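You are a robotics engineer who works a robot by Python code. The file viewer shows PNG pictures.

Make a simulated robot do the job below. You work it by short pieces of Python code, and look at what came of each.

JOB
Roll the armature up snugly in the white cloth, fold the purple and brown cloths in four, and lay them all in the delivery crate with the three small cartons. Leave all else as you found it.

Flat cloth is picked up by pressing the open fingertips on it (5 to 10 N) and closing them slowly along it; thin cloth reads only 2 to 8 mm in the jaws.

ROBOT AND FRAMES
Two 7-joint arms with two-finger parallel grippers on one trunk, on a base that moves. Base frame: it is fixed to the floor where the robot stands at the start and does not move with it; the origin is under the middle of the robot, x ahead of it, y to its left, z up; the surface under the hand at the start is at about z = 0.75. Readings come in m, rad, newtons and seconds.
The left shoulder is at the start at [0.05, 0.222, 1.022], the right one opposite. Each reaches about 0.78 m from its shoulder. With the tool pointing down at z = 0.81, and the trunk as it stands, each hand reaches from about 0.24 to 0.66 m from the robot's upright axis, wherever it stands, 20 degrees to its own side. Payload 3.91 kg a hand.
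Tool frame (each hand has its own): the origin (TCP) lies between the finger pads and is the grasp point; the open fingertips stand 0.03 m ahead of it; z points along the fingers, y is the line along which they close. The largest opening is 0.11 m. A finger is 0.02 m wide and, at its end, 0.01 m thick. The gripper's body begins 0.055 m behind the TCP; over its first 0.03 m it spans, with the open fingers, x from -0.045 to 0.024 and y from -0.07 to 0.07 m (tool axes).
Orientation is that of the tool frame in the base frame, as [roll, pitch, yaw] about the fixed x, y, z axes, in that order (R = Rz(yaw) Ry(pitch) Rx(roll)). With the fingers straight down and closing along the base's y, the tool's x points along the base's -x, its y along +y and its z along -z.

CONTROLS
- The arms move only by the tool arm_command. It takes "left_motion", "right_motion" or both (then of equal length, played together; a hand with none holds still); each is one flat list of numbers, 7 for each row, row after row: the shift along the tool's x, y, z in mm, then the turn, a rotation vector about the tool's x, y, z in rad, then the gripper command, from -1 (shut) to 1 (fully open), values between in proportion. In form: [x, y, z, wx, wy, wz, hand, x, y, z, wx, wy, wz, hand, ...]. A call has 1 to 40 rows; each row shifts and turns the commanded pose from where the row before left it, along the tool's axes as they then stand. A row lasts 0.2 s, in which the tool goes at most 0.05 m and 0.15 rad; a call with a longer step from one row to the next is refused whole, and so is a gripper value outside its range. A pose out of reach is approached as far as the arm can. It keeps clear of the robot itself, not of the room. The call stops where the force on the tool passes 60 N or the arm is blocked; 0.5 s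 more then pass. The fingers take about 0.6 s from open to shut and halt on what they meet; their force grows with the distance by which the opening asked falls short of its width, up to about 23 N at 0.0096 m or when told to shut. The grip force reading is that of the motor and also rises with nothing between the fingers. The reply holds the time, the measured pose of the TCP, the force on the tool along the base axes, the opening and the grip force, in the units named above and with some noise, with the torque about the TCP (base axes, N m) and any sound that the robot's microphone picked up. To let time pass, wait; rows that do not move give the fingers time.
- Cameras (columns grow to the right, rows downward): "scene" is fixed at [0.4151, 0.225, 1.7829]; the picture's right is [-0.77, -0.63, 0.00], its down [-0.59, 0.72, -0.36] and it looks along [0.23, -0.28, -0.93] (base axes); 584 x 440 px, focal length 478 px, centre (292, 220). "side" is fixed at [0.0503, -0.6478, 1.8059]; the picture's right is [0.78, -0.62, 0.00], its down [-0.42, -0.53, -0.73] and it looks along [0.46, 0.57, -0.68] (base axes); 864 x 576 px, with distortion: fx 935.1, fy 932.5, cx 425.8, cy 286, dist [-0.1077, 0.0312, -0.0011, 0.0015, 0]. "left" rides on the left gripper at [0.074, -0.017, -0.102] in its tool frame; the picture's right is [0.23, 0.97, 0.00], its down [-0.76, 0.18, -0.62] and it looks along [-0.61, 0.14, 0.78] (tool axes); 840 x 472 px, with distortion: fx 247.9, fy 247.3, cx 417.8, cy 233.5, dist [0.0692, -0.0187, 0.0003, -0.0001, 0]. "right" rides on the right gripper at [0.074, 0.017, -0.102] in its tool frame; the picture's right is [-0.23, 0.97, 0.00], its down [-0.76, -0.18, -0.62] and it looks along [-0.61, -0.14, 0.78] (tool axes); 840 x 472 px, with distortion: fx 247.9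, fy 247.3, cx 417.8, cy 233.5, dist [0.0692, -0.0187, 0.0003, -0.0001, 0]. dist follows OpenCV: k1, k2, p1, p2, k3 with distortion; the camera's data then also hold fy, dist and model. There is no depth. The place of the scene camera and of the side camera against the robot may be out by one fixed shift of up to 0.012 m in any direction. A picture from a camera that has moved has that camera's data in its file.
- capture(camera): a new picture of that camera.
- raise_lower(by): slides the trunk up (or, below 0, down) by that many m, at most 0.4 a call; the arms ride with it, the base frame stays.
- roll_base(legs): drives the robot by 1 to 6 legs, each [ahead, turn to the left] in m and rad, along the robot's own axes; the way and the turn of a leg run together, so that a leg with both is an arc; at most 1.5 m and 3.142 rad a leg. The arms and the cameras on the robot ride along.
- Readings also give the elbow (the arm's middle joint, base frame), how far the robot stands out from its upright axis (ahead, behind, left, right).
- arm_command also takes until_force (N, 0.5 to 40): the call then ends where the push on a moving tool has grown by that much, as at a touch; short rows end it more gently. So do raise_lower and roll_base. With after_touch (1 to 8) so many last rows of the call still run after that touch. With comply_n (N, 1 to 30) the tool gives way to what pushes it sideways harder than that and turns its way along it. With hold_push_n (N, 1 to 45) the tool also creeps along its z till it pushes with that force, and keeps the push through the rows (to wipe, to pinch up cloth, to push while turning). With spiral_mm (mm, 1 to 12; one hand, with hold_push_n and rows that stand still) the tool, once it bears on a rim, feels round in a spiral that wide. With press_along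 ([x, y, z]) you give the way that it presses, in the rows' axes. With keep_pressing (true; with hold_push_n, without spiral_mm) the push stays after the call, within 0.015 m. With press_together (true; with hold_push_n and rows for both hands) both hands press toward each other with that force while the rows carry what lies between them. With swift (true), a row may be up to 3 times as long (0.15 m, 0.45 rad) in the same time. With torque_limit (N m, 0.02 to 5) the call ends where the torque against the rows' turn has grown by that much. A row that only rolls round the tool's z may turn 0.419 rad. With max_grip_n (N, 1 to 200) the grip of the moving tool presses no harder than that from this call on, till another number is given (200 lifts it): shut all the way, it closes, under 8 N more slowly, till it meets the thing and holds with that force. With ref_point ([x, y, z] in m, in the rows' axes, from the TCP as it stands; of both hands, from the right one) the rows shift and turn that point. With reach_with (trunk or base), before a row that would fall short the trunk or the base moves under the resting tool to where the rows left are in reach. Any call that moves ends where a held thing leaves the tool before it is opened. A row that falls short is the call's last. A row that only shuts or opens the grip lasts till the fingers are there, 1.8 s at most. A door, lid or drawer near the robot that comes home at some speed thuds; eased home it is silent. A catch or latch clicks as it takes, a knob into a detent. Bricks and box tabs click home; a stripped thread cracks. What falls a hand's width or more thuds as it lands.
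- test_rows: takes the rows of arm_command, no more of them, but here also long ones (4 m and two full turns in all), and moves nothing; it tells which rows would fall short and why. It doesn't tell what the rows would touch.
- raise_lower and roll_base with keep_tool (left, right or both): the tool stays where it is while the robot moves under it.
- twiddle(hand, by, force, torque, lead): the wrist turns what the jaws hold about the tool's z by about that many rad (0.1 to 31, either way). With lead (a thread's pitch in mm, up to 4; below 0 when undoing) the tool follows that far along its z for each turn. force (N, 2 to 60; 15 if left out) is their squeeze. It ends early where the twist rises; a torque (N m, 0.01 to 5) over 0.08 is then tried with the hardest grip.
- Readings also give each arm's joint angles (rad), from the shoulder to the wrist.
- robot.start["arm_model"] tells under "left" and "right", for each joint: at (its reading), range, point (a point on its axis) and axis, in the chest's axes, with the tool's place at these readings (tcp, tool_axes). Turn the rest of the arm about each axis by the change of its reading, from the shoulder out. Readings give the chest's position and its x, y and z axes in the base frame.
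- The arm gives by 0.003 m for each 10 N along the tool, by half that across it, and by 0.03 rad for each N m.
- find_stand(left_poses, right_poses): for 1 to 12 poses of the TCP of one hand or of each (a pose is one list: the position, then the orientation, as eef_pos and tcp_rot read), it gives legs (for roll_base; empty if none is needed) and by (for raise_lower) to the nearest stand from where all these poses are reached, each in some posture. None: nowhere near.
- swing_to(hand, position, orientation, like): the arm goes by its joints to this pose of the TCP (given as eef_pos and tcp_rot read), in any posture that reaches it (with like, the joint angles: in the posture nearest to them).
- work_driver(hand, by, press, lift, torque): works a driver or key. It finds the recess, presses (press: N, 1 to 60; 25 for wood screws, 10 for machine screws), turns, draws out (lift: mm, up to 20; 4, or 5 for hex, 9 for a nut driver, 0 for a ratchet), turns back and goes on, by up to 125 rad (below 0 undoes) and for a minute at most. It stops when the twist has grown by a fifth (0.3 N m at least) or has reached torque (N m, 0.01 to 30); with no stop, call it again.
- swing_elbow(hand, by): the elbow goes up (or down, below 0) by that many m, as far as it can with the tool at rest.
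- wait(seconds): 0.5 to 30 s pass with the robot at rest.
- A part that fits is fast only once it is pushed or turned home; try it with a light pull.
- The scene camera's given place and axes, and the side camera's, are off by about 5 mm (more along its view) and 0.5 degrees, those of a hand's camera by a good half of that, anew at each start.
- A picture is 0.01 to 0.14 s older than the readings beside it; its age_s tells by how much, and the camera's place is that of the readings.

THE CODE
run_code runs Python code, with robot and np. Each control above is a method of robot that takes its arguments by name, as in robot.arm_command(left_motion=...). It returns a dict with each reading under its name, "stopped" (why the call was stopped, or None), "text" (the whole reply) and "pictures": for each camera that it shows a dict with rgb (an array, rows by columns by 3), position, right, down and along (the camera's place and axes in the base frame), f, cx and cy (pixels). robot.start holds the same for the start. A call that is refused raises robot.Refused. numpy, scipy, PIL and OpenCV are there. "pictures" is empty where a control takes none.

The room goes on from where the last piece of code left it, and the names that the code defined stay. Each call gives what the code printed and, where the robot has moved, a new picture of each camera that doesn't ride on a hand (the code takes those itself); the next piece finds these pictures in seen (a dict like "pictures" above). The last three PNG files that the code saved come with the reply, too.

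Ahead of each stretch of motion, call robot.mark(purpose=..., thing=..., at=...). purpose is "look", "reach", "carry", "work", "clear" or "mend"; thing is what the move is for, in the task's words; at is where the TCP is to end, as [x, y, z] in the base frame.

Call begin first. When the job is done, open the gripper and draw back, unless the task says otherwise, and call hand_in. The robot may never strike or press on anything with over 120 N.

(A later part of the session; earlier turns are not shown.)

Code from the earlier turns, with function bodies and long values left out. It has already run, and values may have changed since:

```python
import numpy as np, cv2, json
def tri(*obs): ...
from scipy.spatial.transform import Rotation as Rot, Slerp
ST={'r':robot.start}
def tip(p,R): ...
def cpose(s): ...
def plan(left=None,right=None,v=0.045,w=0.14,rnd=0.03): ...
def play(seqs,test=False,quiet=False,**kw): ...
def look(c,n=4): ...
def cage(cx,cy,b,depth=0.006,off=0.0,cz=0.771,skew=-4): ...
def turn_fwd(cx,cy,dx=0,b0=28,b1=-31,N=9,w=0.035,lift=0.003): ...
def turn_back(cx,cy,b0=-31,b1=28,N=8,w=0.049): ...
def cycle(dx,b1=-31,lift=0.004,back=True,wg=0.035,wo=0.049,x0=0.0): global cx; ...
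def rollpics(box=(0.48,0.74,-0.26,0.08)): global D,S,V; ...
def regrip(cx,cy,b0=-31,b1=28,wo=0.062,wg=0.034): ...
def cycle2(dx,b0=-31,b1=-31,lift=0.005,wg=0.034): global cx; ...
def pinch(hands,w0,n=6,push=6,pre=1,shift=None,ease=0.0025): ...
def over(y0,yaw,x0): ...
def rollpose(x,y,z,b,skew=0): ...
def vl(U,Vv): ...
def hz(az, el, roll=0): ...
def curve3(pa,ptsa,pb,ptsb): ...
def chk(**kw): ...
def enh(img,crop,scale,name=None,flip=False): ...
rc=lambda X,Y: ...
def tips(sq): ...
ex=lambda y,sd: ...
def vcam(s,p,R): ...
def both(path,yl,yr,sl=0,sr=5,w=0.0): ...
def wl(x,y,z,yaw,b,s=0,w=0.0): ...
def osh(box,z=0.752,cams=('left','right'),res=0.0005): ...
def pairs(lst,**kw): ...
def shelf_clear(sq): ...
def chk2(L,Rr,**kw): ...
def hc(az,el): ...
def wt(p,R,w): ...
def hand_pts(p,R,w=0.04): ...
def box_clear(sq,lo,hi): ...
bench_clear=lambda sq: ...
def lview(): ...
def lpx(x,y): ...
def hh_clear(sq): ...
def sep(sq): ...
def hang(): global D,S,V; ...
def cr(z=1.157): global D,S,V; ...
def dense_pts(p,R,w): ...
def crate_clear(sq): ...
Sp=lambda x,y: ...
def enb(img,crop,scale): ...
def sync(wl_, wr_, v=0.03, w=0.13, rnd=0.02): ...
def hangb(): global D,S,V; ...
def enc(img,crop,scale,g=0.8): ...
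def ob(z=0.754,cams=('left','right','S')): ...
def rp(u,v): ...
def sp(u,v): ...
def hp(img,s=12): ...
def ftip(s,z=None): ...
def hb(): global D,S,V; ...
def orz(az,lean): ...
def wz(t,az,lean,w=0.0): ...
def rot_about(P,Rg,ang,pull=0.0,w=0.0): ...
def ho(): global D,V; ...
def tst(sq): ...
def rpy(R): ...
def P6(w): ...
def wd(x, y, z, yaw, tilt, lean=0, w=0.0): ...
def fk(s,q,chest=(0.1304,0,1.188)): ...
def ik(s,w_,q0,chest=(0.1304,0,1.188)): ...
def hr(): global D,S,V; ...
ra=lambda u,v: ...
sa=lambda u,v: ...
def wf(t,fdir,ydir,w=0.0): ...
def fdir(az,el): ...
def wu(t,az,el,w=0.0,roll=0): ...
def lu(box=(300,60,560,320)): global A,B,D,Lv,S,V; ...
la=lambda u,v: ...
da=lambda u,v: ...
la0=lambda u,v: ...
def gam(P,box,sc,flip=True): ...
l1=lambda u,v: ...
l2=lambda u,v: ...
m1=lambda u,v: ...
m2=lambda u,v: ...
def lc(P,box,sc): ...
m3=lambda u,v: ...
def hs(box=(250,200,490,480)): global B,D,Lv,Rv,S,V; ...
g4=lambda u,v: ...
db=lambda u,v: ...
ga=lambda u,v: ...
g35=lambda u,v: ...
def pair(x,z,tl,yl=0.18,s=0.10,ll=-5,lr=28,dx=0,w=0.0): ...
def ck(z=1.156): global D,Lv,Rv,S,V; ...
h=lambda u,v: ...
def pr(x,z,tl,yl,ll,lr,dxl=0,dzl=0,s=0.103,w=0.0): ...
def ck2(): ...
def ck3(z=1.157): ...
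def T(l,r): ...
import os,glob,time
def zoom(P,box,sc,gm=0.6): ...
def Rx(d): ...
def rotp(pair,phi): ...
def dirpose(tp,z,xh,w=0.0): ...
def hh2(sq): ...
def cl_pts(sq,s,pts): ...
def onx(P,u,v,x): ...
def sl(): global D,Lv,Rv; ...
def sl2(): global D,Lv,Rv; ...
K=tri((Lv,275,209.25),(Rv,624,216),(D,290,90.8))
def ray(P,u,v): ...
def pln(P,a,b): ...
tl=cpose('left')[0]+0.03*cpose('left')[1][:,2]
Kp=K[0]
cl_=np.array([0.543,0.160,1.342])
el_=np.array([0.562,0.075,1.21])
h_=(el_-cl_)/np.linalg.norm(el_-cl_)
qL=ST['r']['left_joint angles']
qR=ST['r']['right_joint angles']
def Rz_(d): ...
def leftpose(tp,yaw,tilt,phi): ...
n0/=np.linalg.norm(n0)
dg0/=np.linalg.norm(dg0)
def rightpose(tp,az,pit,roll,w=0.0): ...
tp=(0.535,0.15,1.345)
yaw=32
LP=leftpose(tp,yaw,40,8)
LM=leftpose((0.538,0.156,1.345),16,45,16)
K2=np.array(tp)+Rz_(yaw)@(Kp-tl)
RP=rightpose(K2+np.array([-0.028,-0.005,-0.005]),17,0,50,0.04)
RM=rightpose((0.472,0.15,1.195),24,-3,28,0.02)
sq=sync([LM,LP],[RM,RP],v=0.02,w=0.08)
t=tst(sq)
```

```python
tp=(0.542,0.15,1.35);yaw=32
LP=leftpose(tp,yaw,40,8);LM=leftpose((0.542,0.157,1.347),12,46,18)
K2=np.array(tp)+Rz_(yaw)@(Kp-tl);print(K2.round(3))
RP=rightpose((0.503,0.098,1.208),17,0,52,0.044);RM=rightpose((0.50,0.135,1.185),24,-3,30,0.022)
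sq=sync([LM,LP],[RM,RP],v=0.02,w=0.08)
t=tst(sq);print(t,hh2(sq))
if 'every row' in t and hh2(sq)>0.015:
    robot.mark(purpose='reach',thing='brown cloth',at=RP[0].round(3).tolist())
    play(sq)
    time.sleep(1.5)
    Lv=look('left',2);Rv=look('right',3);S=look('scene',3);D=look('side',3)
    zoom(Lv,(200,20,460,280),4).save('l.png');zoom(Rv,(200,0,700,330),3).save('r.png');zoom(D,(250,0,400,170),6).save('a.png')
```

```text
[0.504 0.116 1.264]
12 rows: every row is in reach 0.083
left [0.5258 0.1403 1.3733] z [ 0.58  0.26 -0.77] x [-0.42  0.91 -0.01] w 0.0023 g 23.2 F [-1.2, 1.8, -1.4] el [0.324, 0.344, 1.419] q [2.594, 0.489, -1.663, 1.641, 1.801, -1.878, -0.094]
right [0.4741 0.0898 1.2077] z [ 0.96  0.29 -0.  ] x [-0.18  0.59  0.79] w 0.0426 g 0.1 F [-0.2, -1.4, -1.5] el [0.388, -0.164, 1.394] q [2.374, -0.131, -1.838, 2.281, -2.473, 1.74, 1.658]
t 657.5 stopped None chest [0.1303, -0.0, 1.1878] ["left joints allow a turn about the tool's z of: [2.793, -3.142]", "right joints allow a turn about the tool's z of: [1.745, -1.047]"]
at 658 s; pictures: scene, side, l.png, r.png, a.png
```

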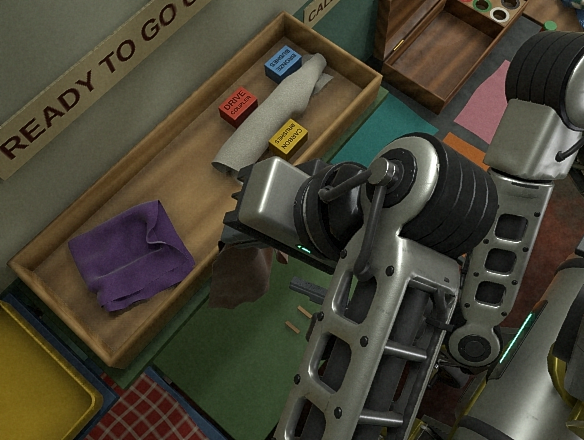

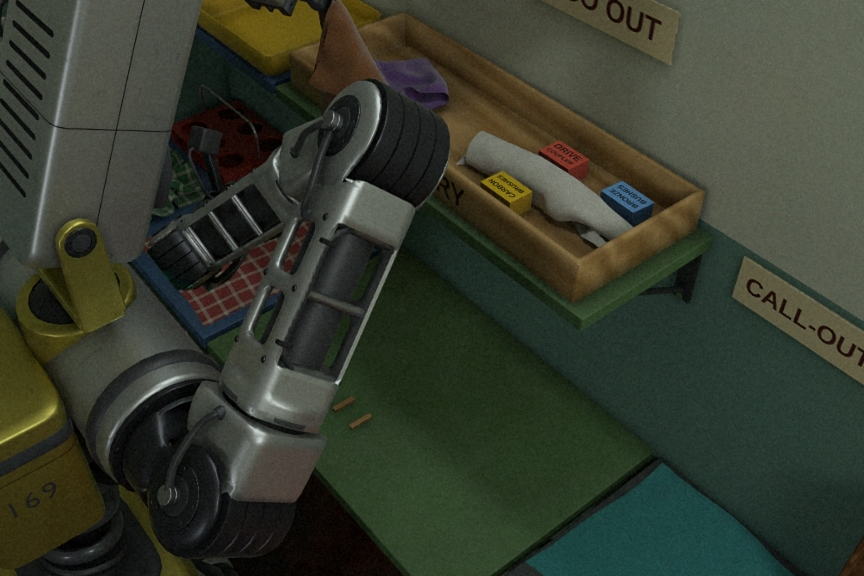

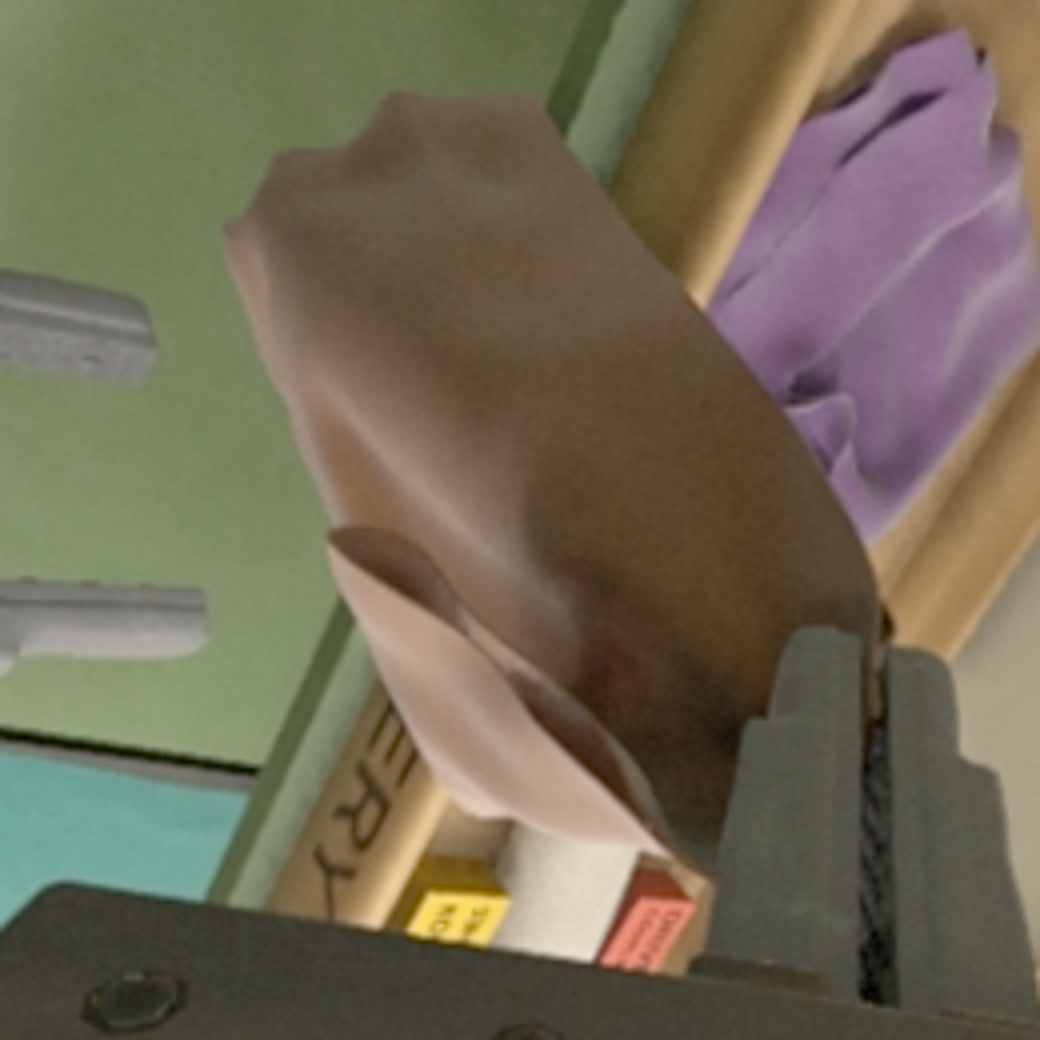

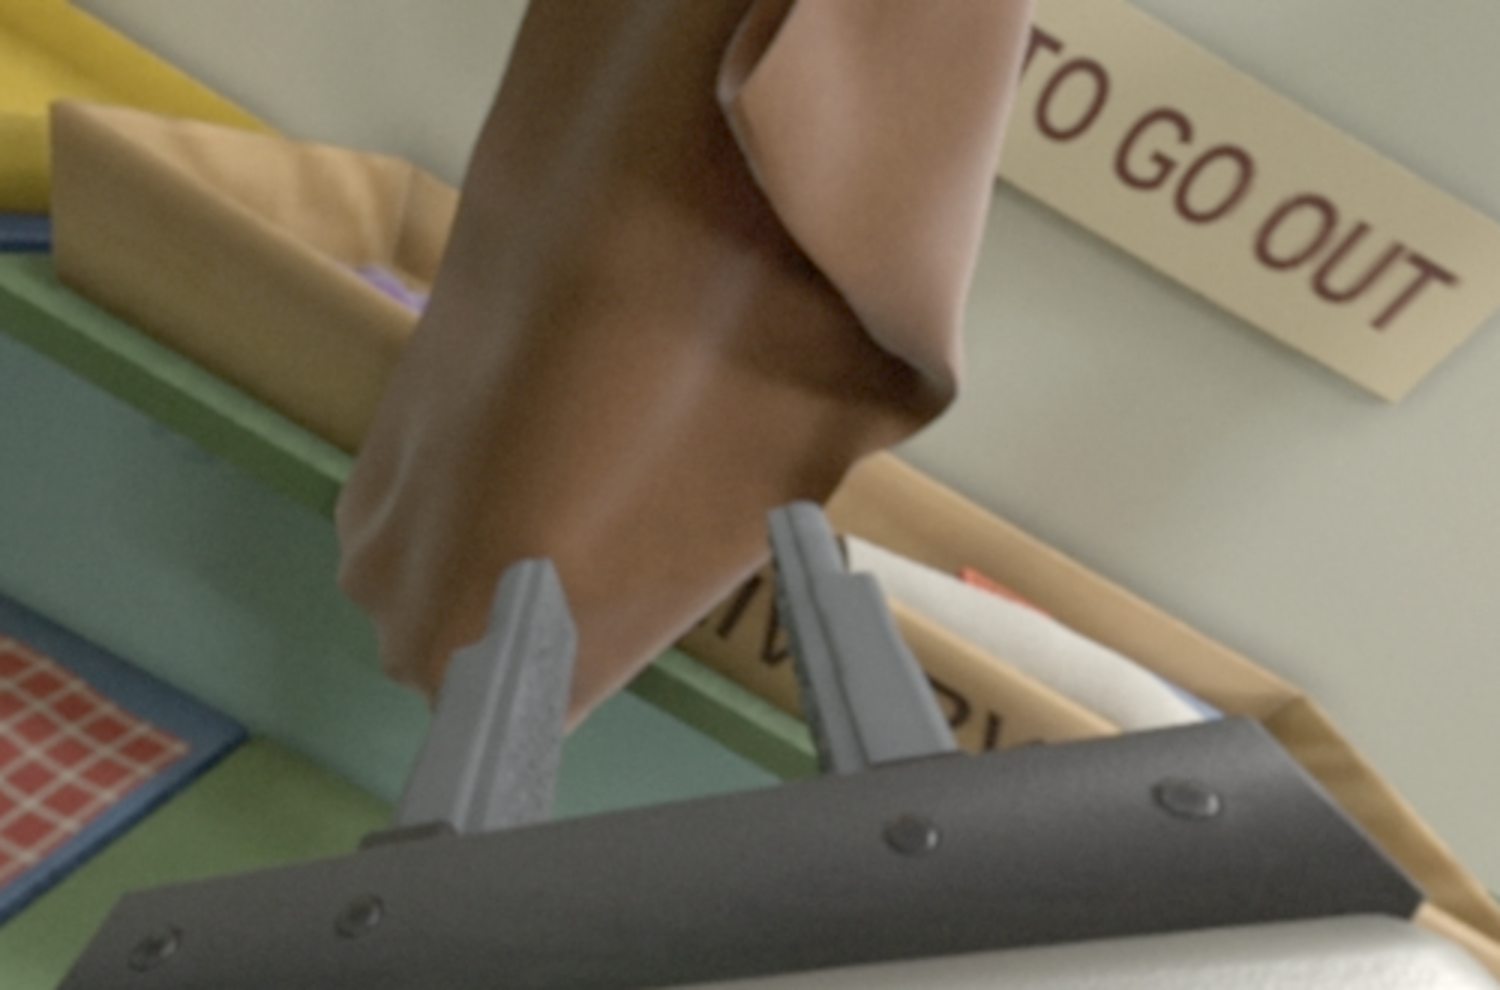

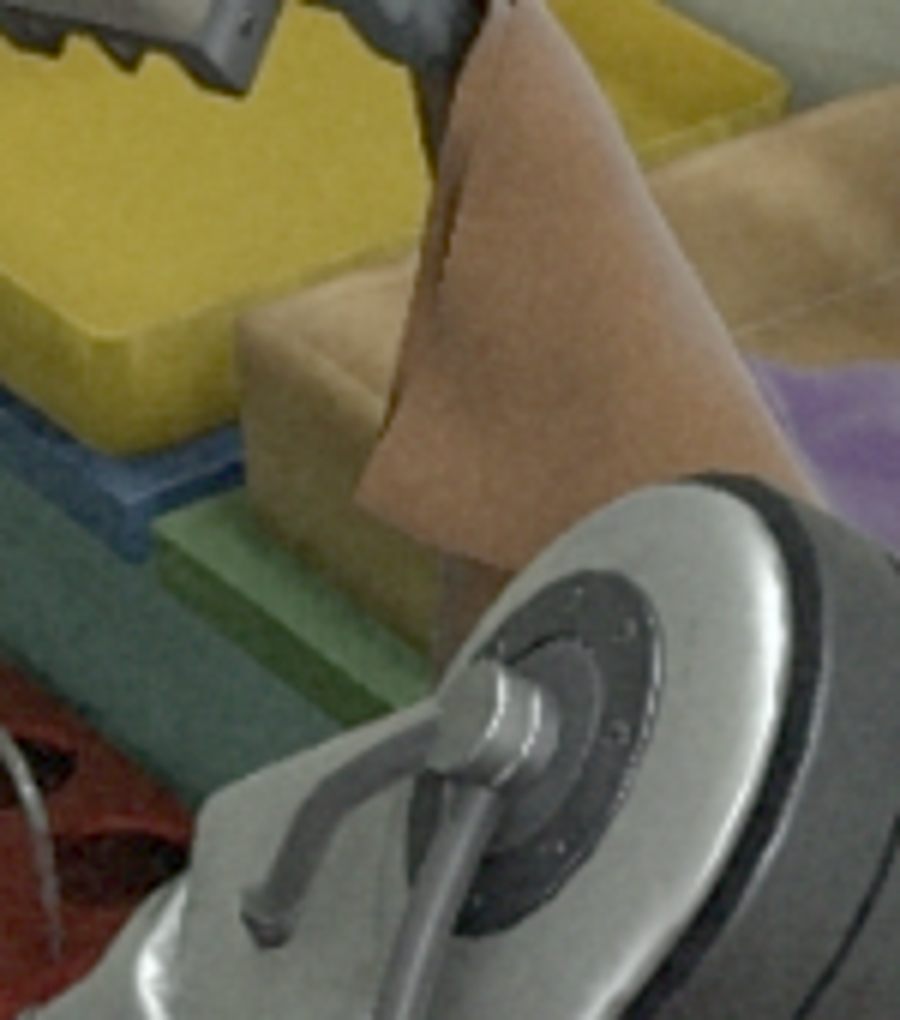

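```python
K=tri((Lv,282.5,155),(Rv,442.7,35),(D,309.2,82.8));print('K',K,tri((Lv,282.5,155),(Rv,442.7,35)))
E=tri((Lv,320,223),(Rv,519,128.3));print('E',E)
def curve_tri(P1,pt,P2,poly):
    best=None
    for a,b in zip(poly[:-1],poly[1:]):
        for u in np.linspace(0,1,25):
            q=np.array(a)*(1-u)+np.array(b)*u;X,e=tri((P1,*pt),(P2,*q))
            if best is None or sum(e)<sum(best[1]):best=(X,e)
    return best
crR=[(200+u/3,v/3) for u,v in((728,105),(755,180),(800,255),(870,330),(945,375))]
for pt in((355,615),(400,715),(445,785)): print('crease',curve_tri(Lv,(200+pt[0]/4,20+pt[1]/4),Rv,crR))
tpD=[(250+u/6,v/6) for u,v in((355,497),(385,425),(420,310),(450,220),(480,100))]
for pt in((400,590),(470,640),(550,735)): print('top',curve_tri(Lv,(200+pt[0]/4,20+pt[1]/4),D,tpD))
p,R_=cpose('right');print('K in tool',(R_.T@(K[0]-p)).round(3),'E',(R_.T@(E[0]-p)).round(3))
```

```text
K (array([0.4986, 0.1216, 1.2795]), [0.0012, 0.0013, 0.002]) (array([0.4979, 0.121 , 1.2782]), [0.0003, 0.0003])
E (array([0.5586, 0.0636, 1.2587]), [0.0002, 0.0002])
crease (array([0.5104, 0.1066, 1.2687]), [0.0001, 0.0001])
crease (array([0.5296, 0.0854, 1.2617]), [0.0001, 0.0001])
crease (array([0.5464, 0.0702, 1.2602]), [0.0001, 0.0001])
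top (array([0.5043, 0.1212, 1.2904]), [0.0001, 0.0001])
top (array([0.5105, 0.1211, 1.3024]), [0.0001, 0.0001])
top (array([0.5165, 0.1173, 1.3221]), [0.0001, 0.0001])
K in tool [0.071 0.025 0.033] E [0.01  0.07  0.073]
at 658 s; pictures: none, as the robot has not moved
```

```python
Kp=np.array([0.498,0.121,1.278]);p,R_=cpose('right')
def at_(ky,kdepth,w,Kw=Kp,kx=0.003,Rr=None):
    # pose with the point Kw at (kx,ky) in the jaws, kdepth behind the tips
    Rr=R_ if Rr is None else Rr
    return (Kw-Rr@np.array([kx,ky,0.03-kdepth]),Rr,w)
K1=Kp+R_@np.array([0,0.012,-0.012]);K2=Kp+R_@np.array([0,0.028,-0.02]);K3=Kp+R_@np.array([0,0.04,-0.023])
W=[at_(-0.02,0.008,0.065,kx=0.03),at_(-0.026,0.018,0.072),at_(-0.03,0.033,0.072),at_(-0.033,0.034,0.068,K1),at_(-0.027,0.034,0.056,K2),at_(-0.018,0.034,0.038,K3)]
for w_ in W: print((w_[0]+0.03*w_[1][:,2]).round(3),hh2({'right':[w_]}),tst({'right':[w_]})[:150])
```

```text
[0.516 0.091 1.267] 0.052 1 rows: every row is in reach
[0.522 0.105 1.292] 0.027 1 rows: every row is in reach
[0.537 0.106 1.294] 0.014 1 rows: every row is in reach
[0.53  0.092 1.303] 0.02 1 rows: every row is in reach
[0.525 0.082 1.309] 0.021 1 rows: every row is in reach
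[0.522 0.079 1.311] 0.023 1 rows: every row is in reach
at 658 s; pictures: scene, side
```

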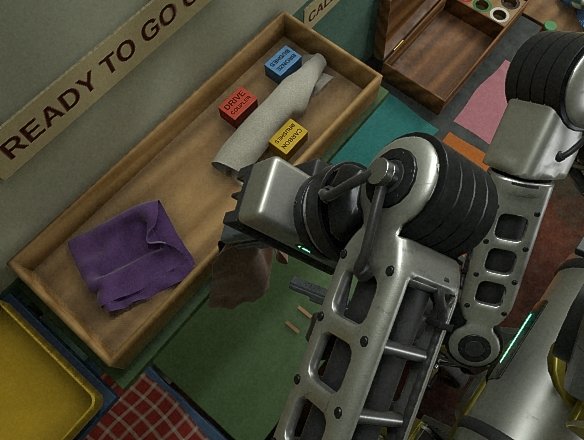

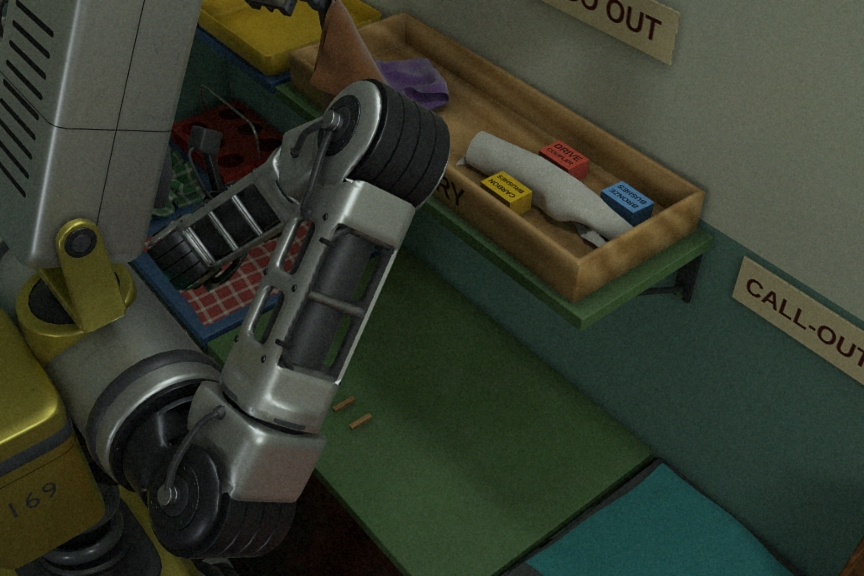

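```python
def mkW(Rr):
    y_=Rr[:,1];z_=Rr[:,2]
    K1=Kp+0.012*y_-0.012*z_;K2=Kp+0.028*y_-0.02*z_;K3=Kp+0.04*y_-0.023*z_
    return [at_(-0.02,0.008,0.065,kx=0.03,Rr=Rr),at_(-0.026,0.018,0.07,Rr=Rr),at_(-0.029,0.032,0.07,Rr=Rr),at_(-0.033,0.034,0.068,K1,Rr=Rr),at_(-0.027,0.034,0.056,K2,Rr=Rr),at_(-0.018,0.034,0.038,K3,Rr=Rr)]
for az,pit,roll in ((17,0,52),(17,6,52),(12,6,45),(12,5,60),(12,8,52),(12,0,40)):
    Rr=rightpose((0,0,0),az,pit,roll)[1];W=mkW(Rr)
    sq=plan(right=W,v=0.015,w=0.1,rnd=0.008)
    Pa,ra=dense_pts(*cpose('left'),0);Pb,rb=dense_pts(*W[2]);dd=np.linalg.norm(Pa[:,None]-Pb[None],axis=2)-ra[:,None]-rb[None];i,j=np.unravel_index(dd.argmin(),dd.shape)
    print(az,pit,roll,hh2(sq),(cpose('left')[1].T@(Pa[i]-cpose('left')[0])).round(3),(Rr.T@(Pb[j]-W[2][0])).round(3),tst(sq)[:200])
```

```text
17 0 52 0.017 [ 0.024 -0.07  -0.08 ] [ 0.08   0.017 -0.105] 11 rows: every row is in reach
17 6 52 0.031 [ 0.024 -0.07  -0.08 ] [ 0.08   0.017 -0.105] 11 rows: every row is in reach
12 6 45 0.025 [-0.045 -0.07  -0.055] [ 0.024  0.07  -0.055] 11 rows: every row is in reach
12 5 60 0.029 [ 0.024 -0.07  -0.08 ] [ 0.08   0.017 -0.105] 11 rows: every row is in reach
12 8 52 0.033 [ 0.024 -0.07  -0.08 ] [ 0.08   0.017 -0.105] 11 rows: every row is in reach
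12 0 40 0.012 [-0.045 -0.07  -0.055] [ 0.024  0.07  -0.055] 12 rows: every row is in reach
at 658 s; pictures: scene, side
```

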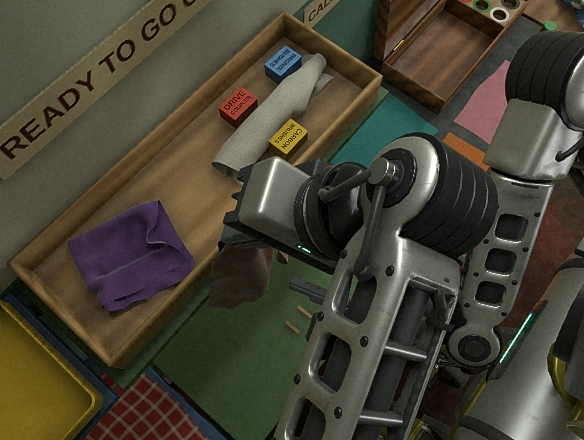

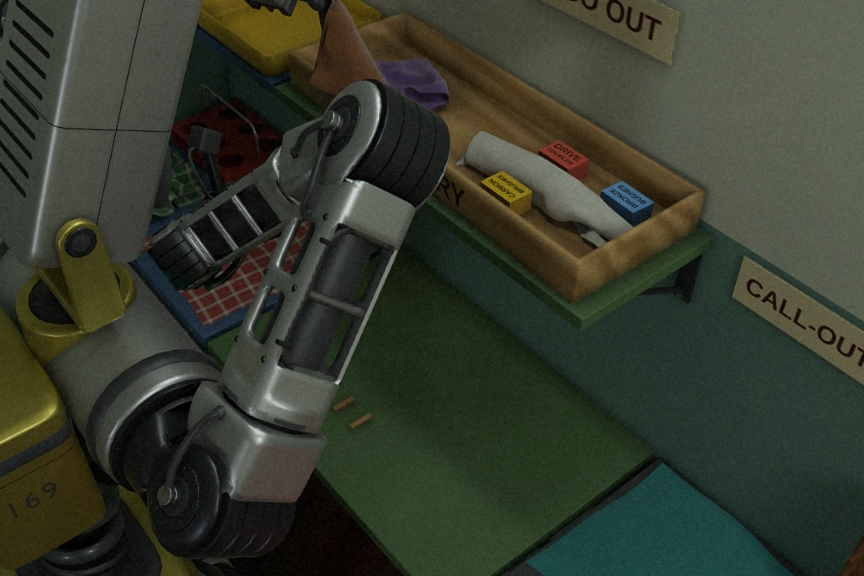

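```python
Rr=rightpose((0,0,0),12,5,54)[1];W=mkW(Rr)
sq=plan(right=W[:3],v=0.02,w=0.1,rnd=0.012)
t=tst(sq);print(t,hh2(sq))
def fl():
    global Lv,Rv,D
    Lv=look('left',2);Rv=look('right',3);D=look('side',3)
    zoom(Lv,(200,20,460,280),4).save('l.png');zoom(Rv,(240,0,640,300),4).save('r.png')
if 'every row' in t and hh2(sq)>0.02:
    robot.mark(purpose='reach',thing='brown cloth',at=W[2][0].round(3).tolist())
    play(sq);fl()
```

```text
7 rows: every row is in reach 0.025
left [0.5259 0.1403 1.3733] z [ 0.58  0.26 -0.77] x [-0.42  0.91 -0.01] w 0.0023 g 23.0 F [0.2, 1.9, -2.6] el [0.324, 0.345, 1.42] q [2.594, 0.49, -1.663, 1.642, 1.801, -1.878, -0.093]
right [0.5041 0.0969 1.2932] z [0.98 0.21 0.08] x [-0.18  0.56  0.81] w 0.0684 g 0.2 F [-0.3, -0.5, -2.6] el [0.362, -0.189, 1.423] q [2.496, -0.047, -1.775, 2.105, -2.391, 1.63, 1.517]
t 659.7 stopped None chest [0.1305, -0.0, 1.1884] ["right joints allow a turn about the tool's z of: [1.92, -0.873]"]
at 660 s; pictures: scene, side, l.png, r.png
```

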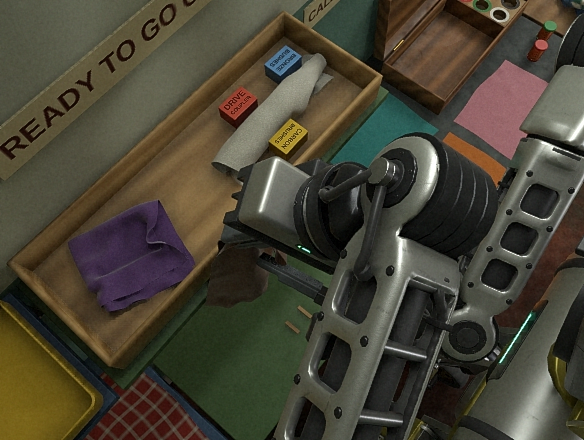

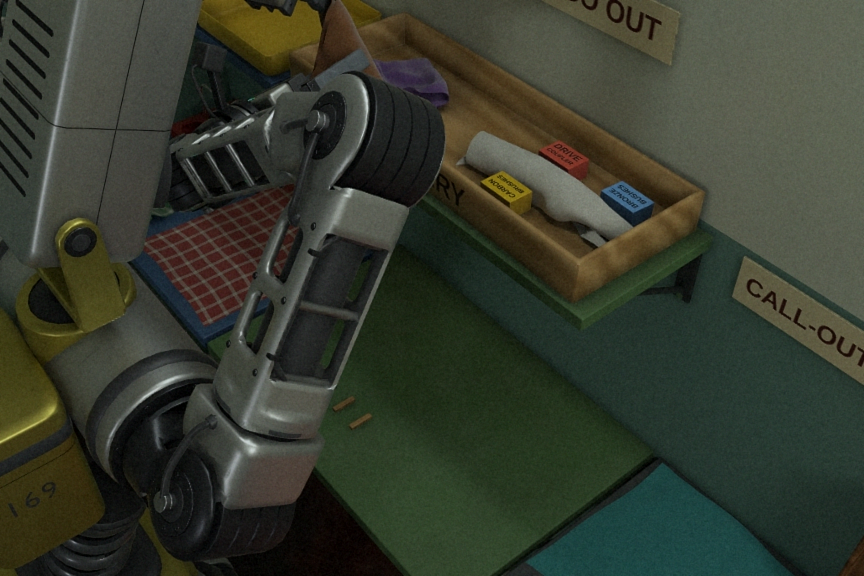

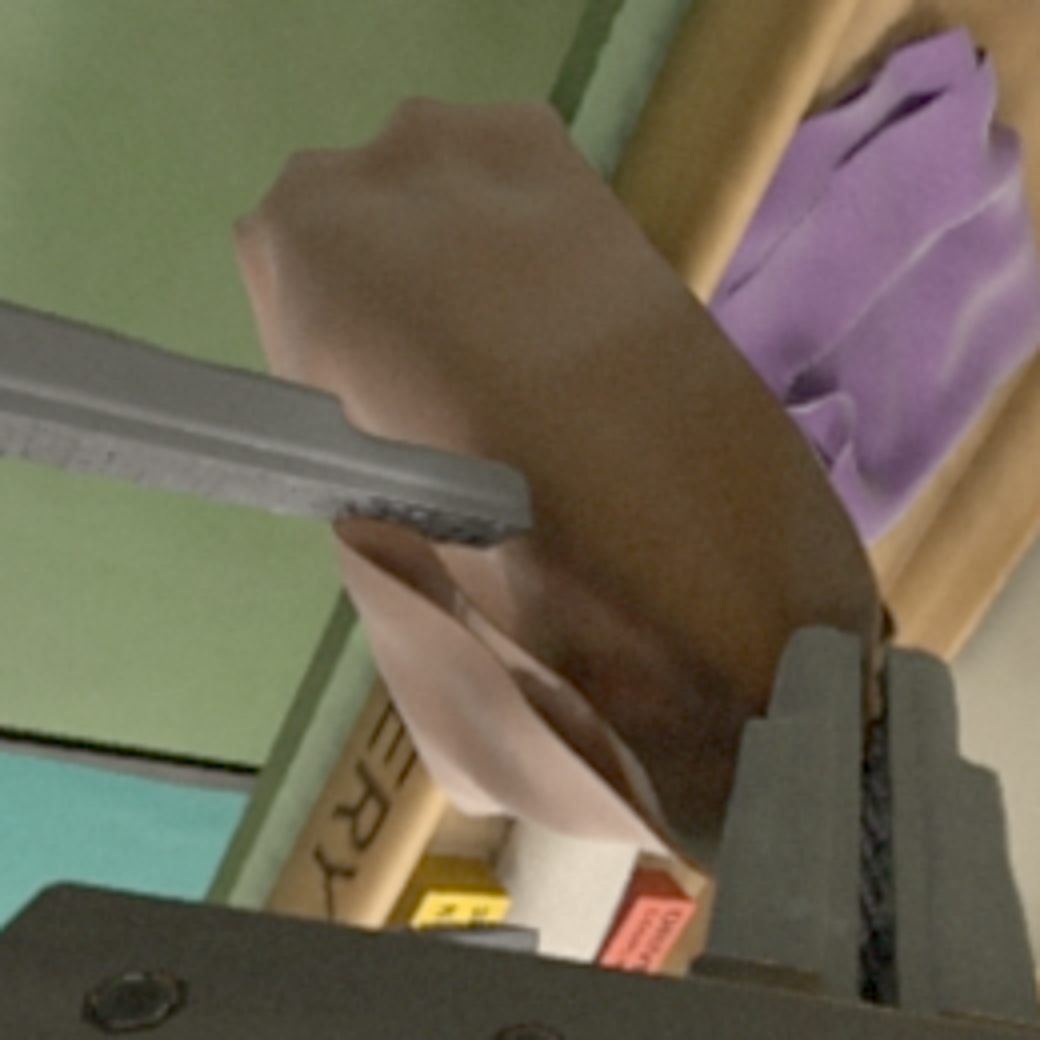

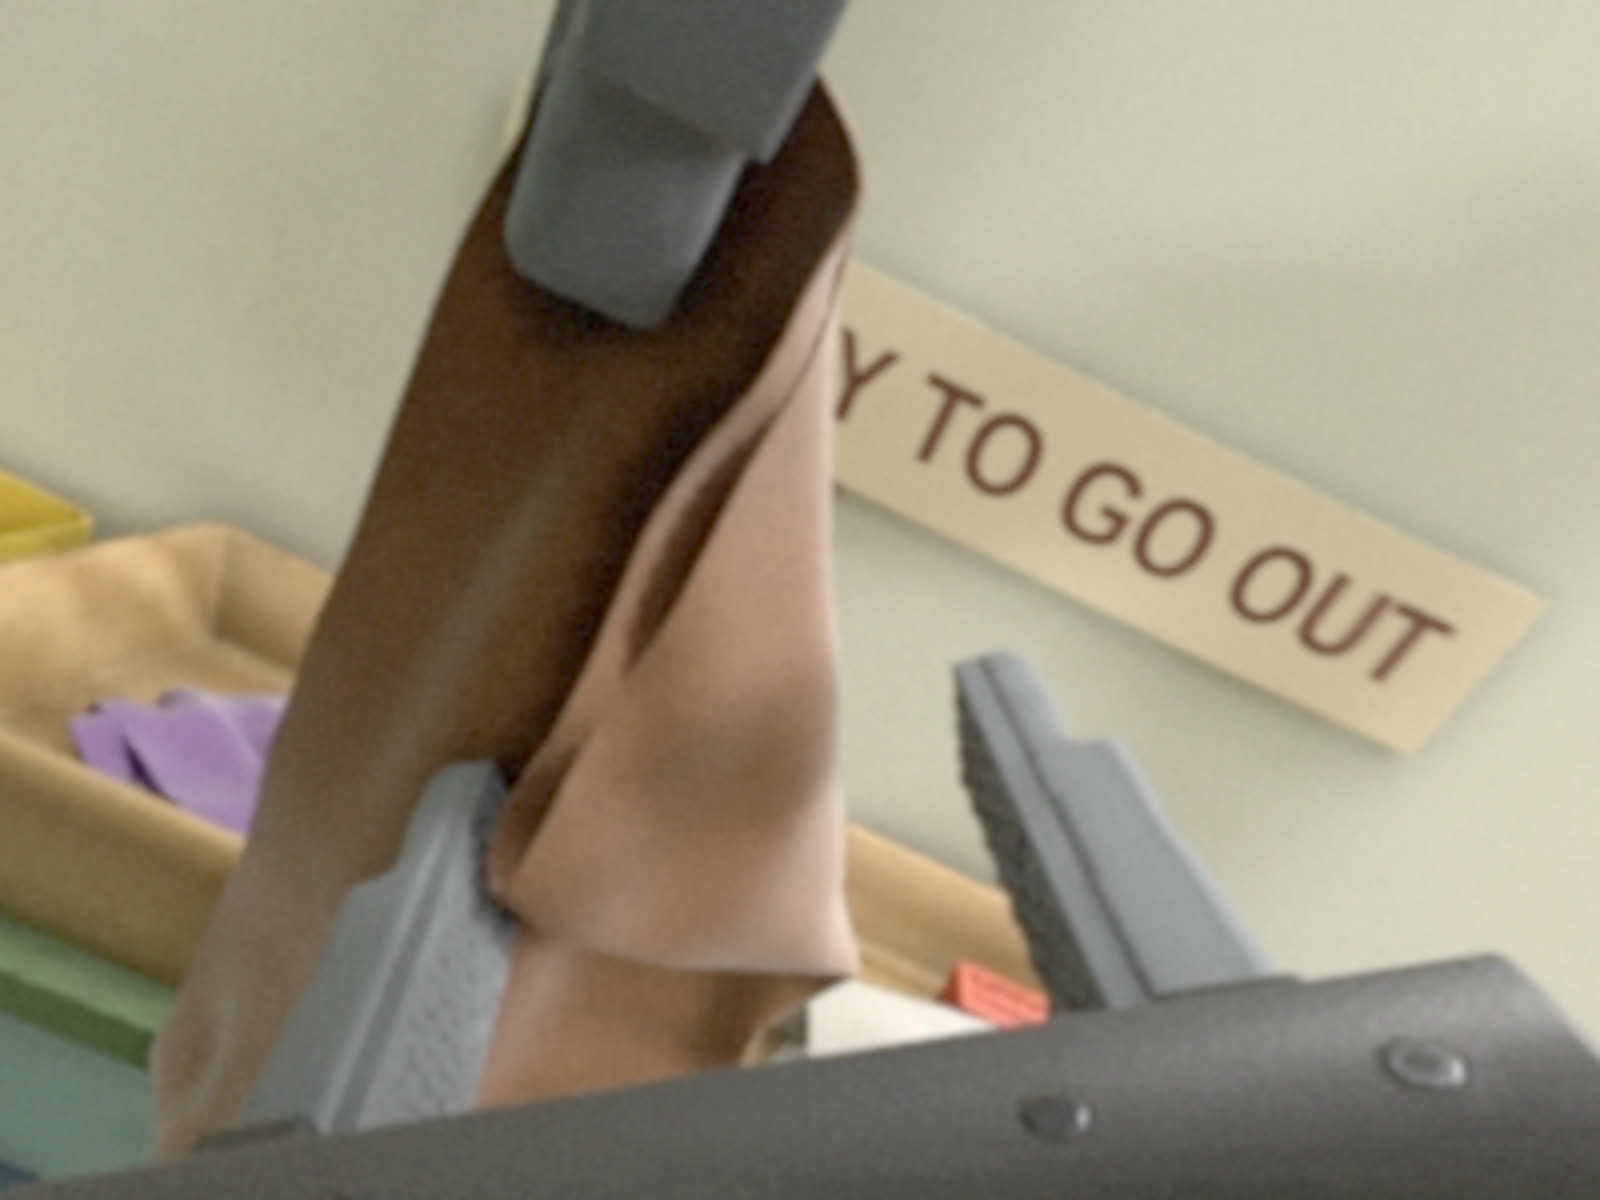

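```python
sq=plan(right=W[3:],v=0.009,w=0.1,rnd=0.008)
t=tst(sq);print(t,hh2(sq))
if 'every row' in t and hh2(sq)>0.02:
    robot.mark(purpose='reach',thing='brown cloth',at=W[-1][0].round(3).tolist())
    play(sq);fl()
```

```text
6 rows: every row is in reach 0.026
left [0.5259 0.1405 1.3734] z [ 0.58  0.26 -0.77] x [-0.42  0.91 -0.01] w 0.0023 g 23.0 F [0.2, 2.0, -2.5] el [0.324, 0.345, 1.42] q [2.594, 0.49, -1.663, 1.642, 1.801, -1.878, -0.093]
right [0.4873 0.0692 1.3077] z [0.97 0.21 0.08] x [-0.19  0.56  0.81] w 0.0383 g 0.0 F [0.9, -0.9, -1.5] el [0.353, -0.218, 1.431] q [2.534, 0.052, -1.726, 2.213, -2.354, 1.655, 1.501]
t 661.2 stopped None chest [0.1304, -0.0, 1.1884] ["right joints allow a turn about the tool's z of: [2.094, -0.698]"]
at 661 s; pictures: scene, side, l.png, r.png
```

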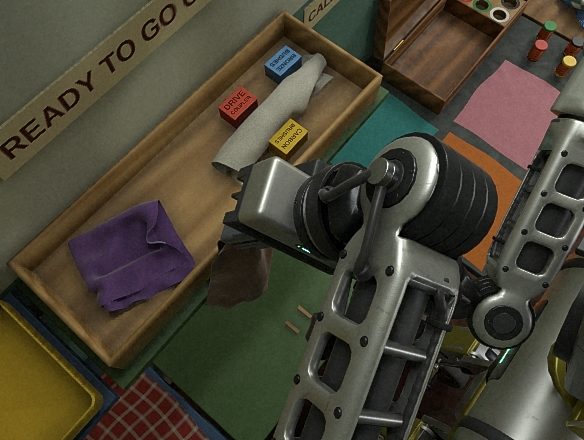

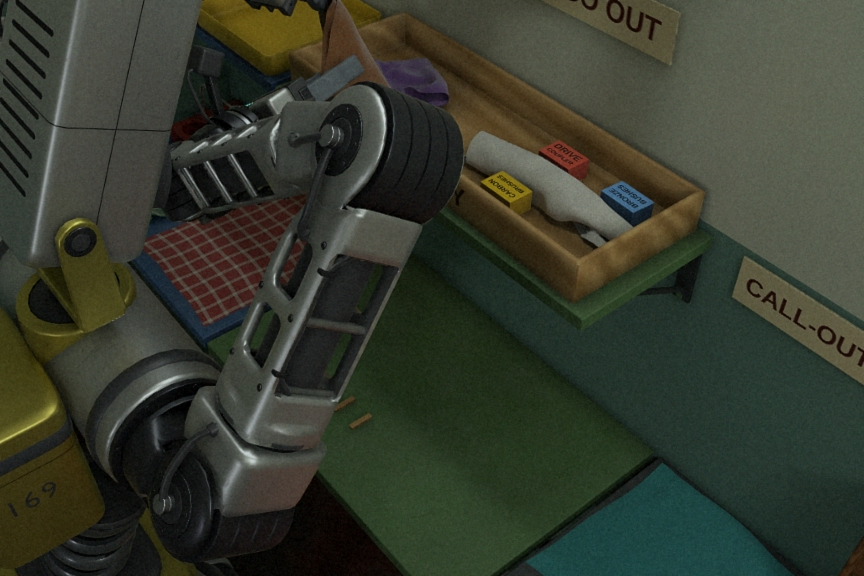

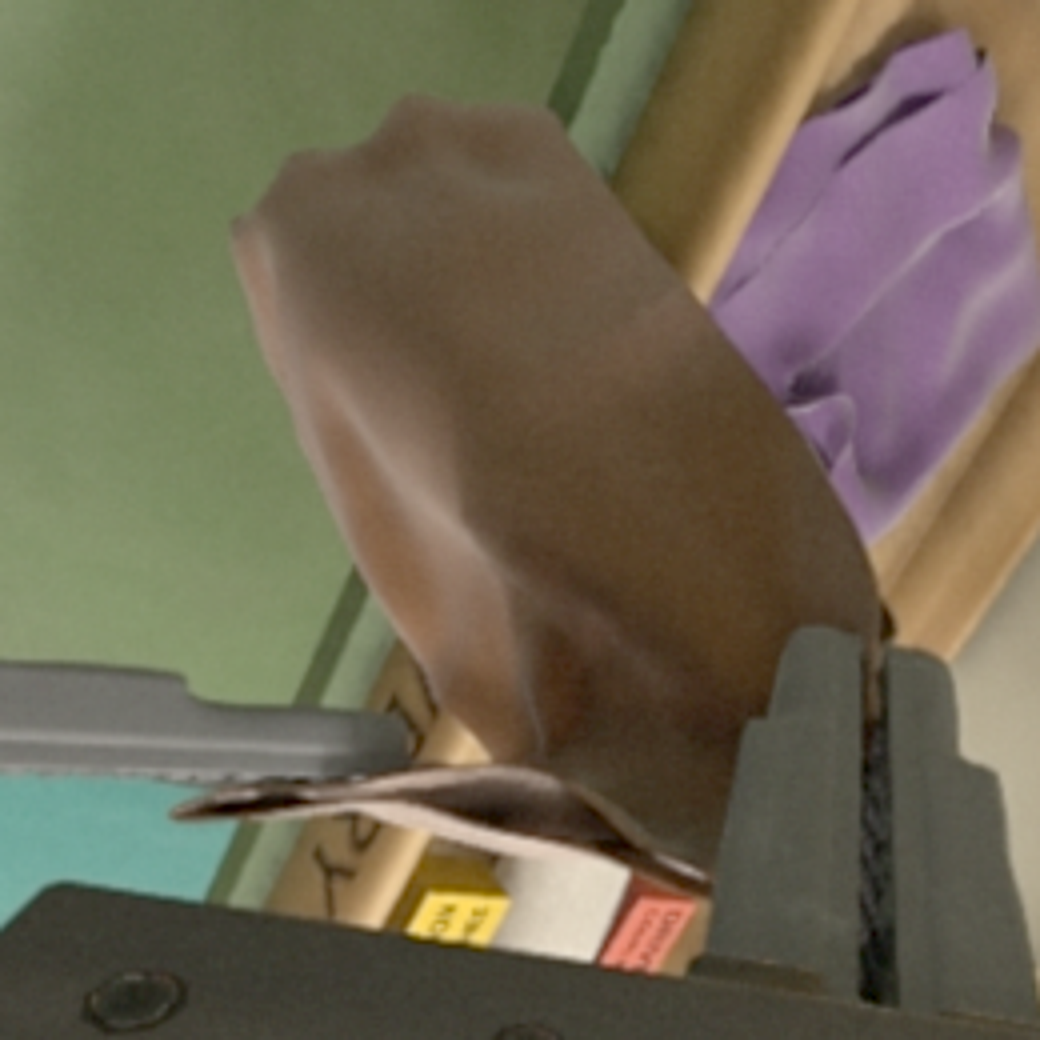

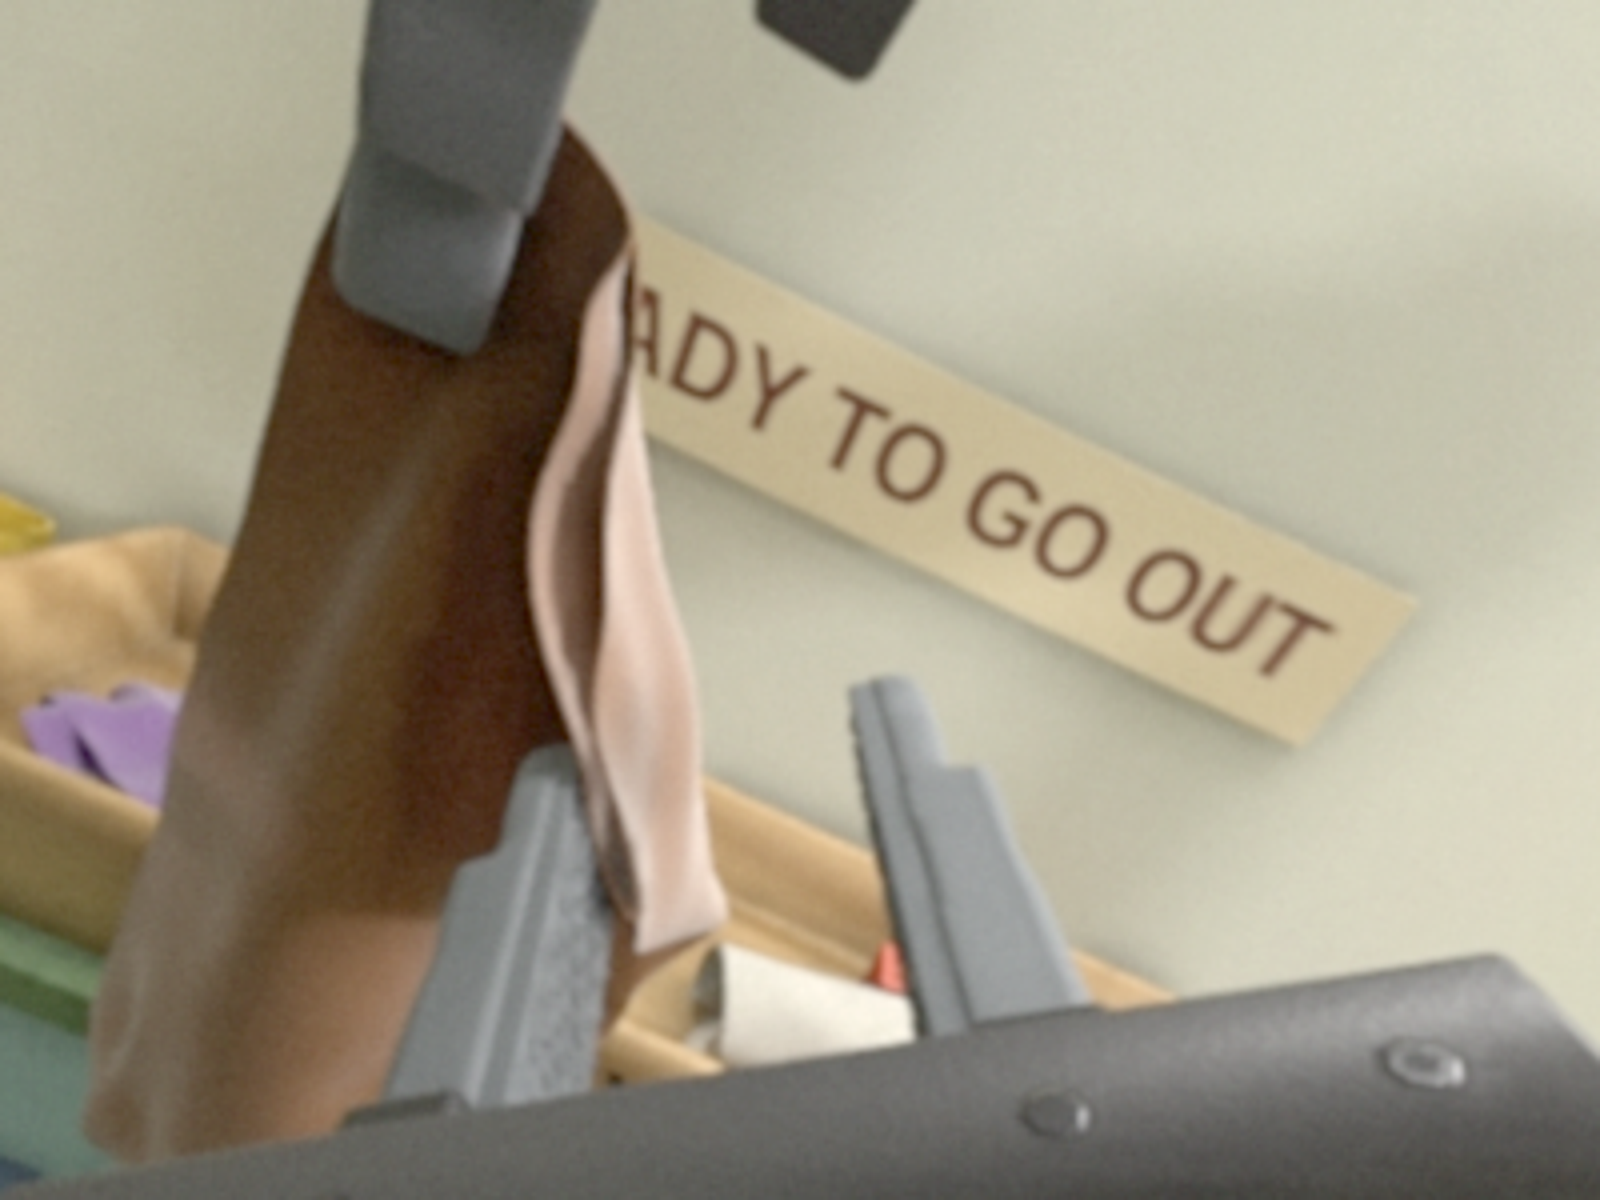

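```python
K=tri((Lv,243,223.75),(Rv,400,237.5));p,R_=cpose('right');print(K,(R_.T@(K[0]-p)).round(3))
robot.mark(purpose='reach',thing='brown cloth',at=(p-0.008*R_[:,1]).round(3).tolist())
ws=[0.03,0.021,0.012,0.004,0.0,0.0]
seq=[(p-R_[:,1]*0.008*min((i+1)/4,1),R_,w_) for i,w_ in enumerate(ws)]
print(hh2({'right':seq}))
play({'right':seq},max_grip_n=12);fl()
```

```text
(array([0.4859, 0.0763, 1.2952]), [0.0014, 0.0014]) [-0.006 -0.014 -0.001]
0.037
left [0.5259 0.1405 1.3734] z [ 0.58  0.26 -0.77] x [-0.42  0.91 -0.01] w 0.0023 g 23.1 F [0.2, 1.9, -2.6] el [0.324, 0.345, 1.42] q [2.594, 0.49, -1.663, 1.642, 1.801, -1.878, -0.093]
right [0.4862 0.0755 1.3034] z [0.97 0.21 0.08] x [-0.19  0.56  0.81] w 0.0023 g 11.5 F [1.6, -2.2, 0.1] el [0.355, -0.209, 1.43] q [2.525, 0.023, -1.728, 2.199, -2.358, 1.667, 1.511]
t 663.6 stopped None chest [0.1304, -0.0, 1.1884] ["right joints allow a turn about the tool's z of: [1.92, -0.698]"]
at 664 s; pictures: scene, side, l.png, r.png
```

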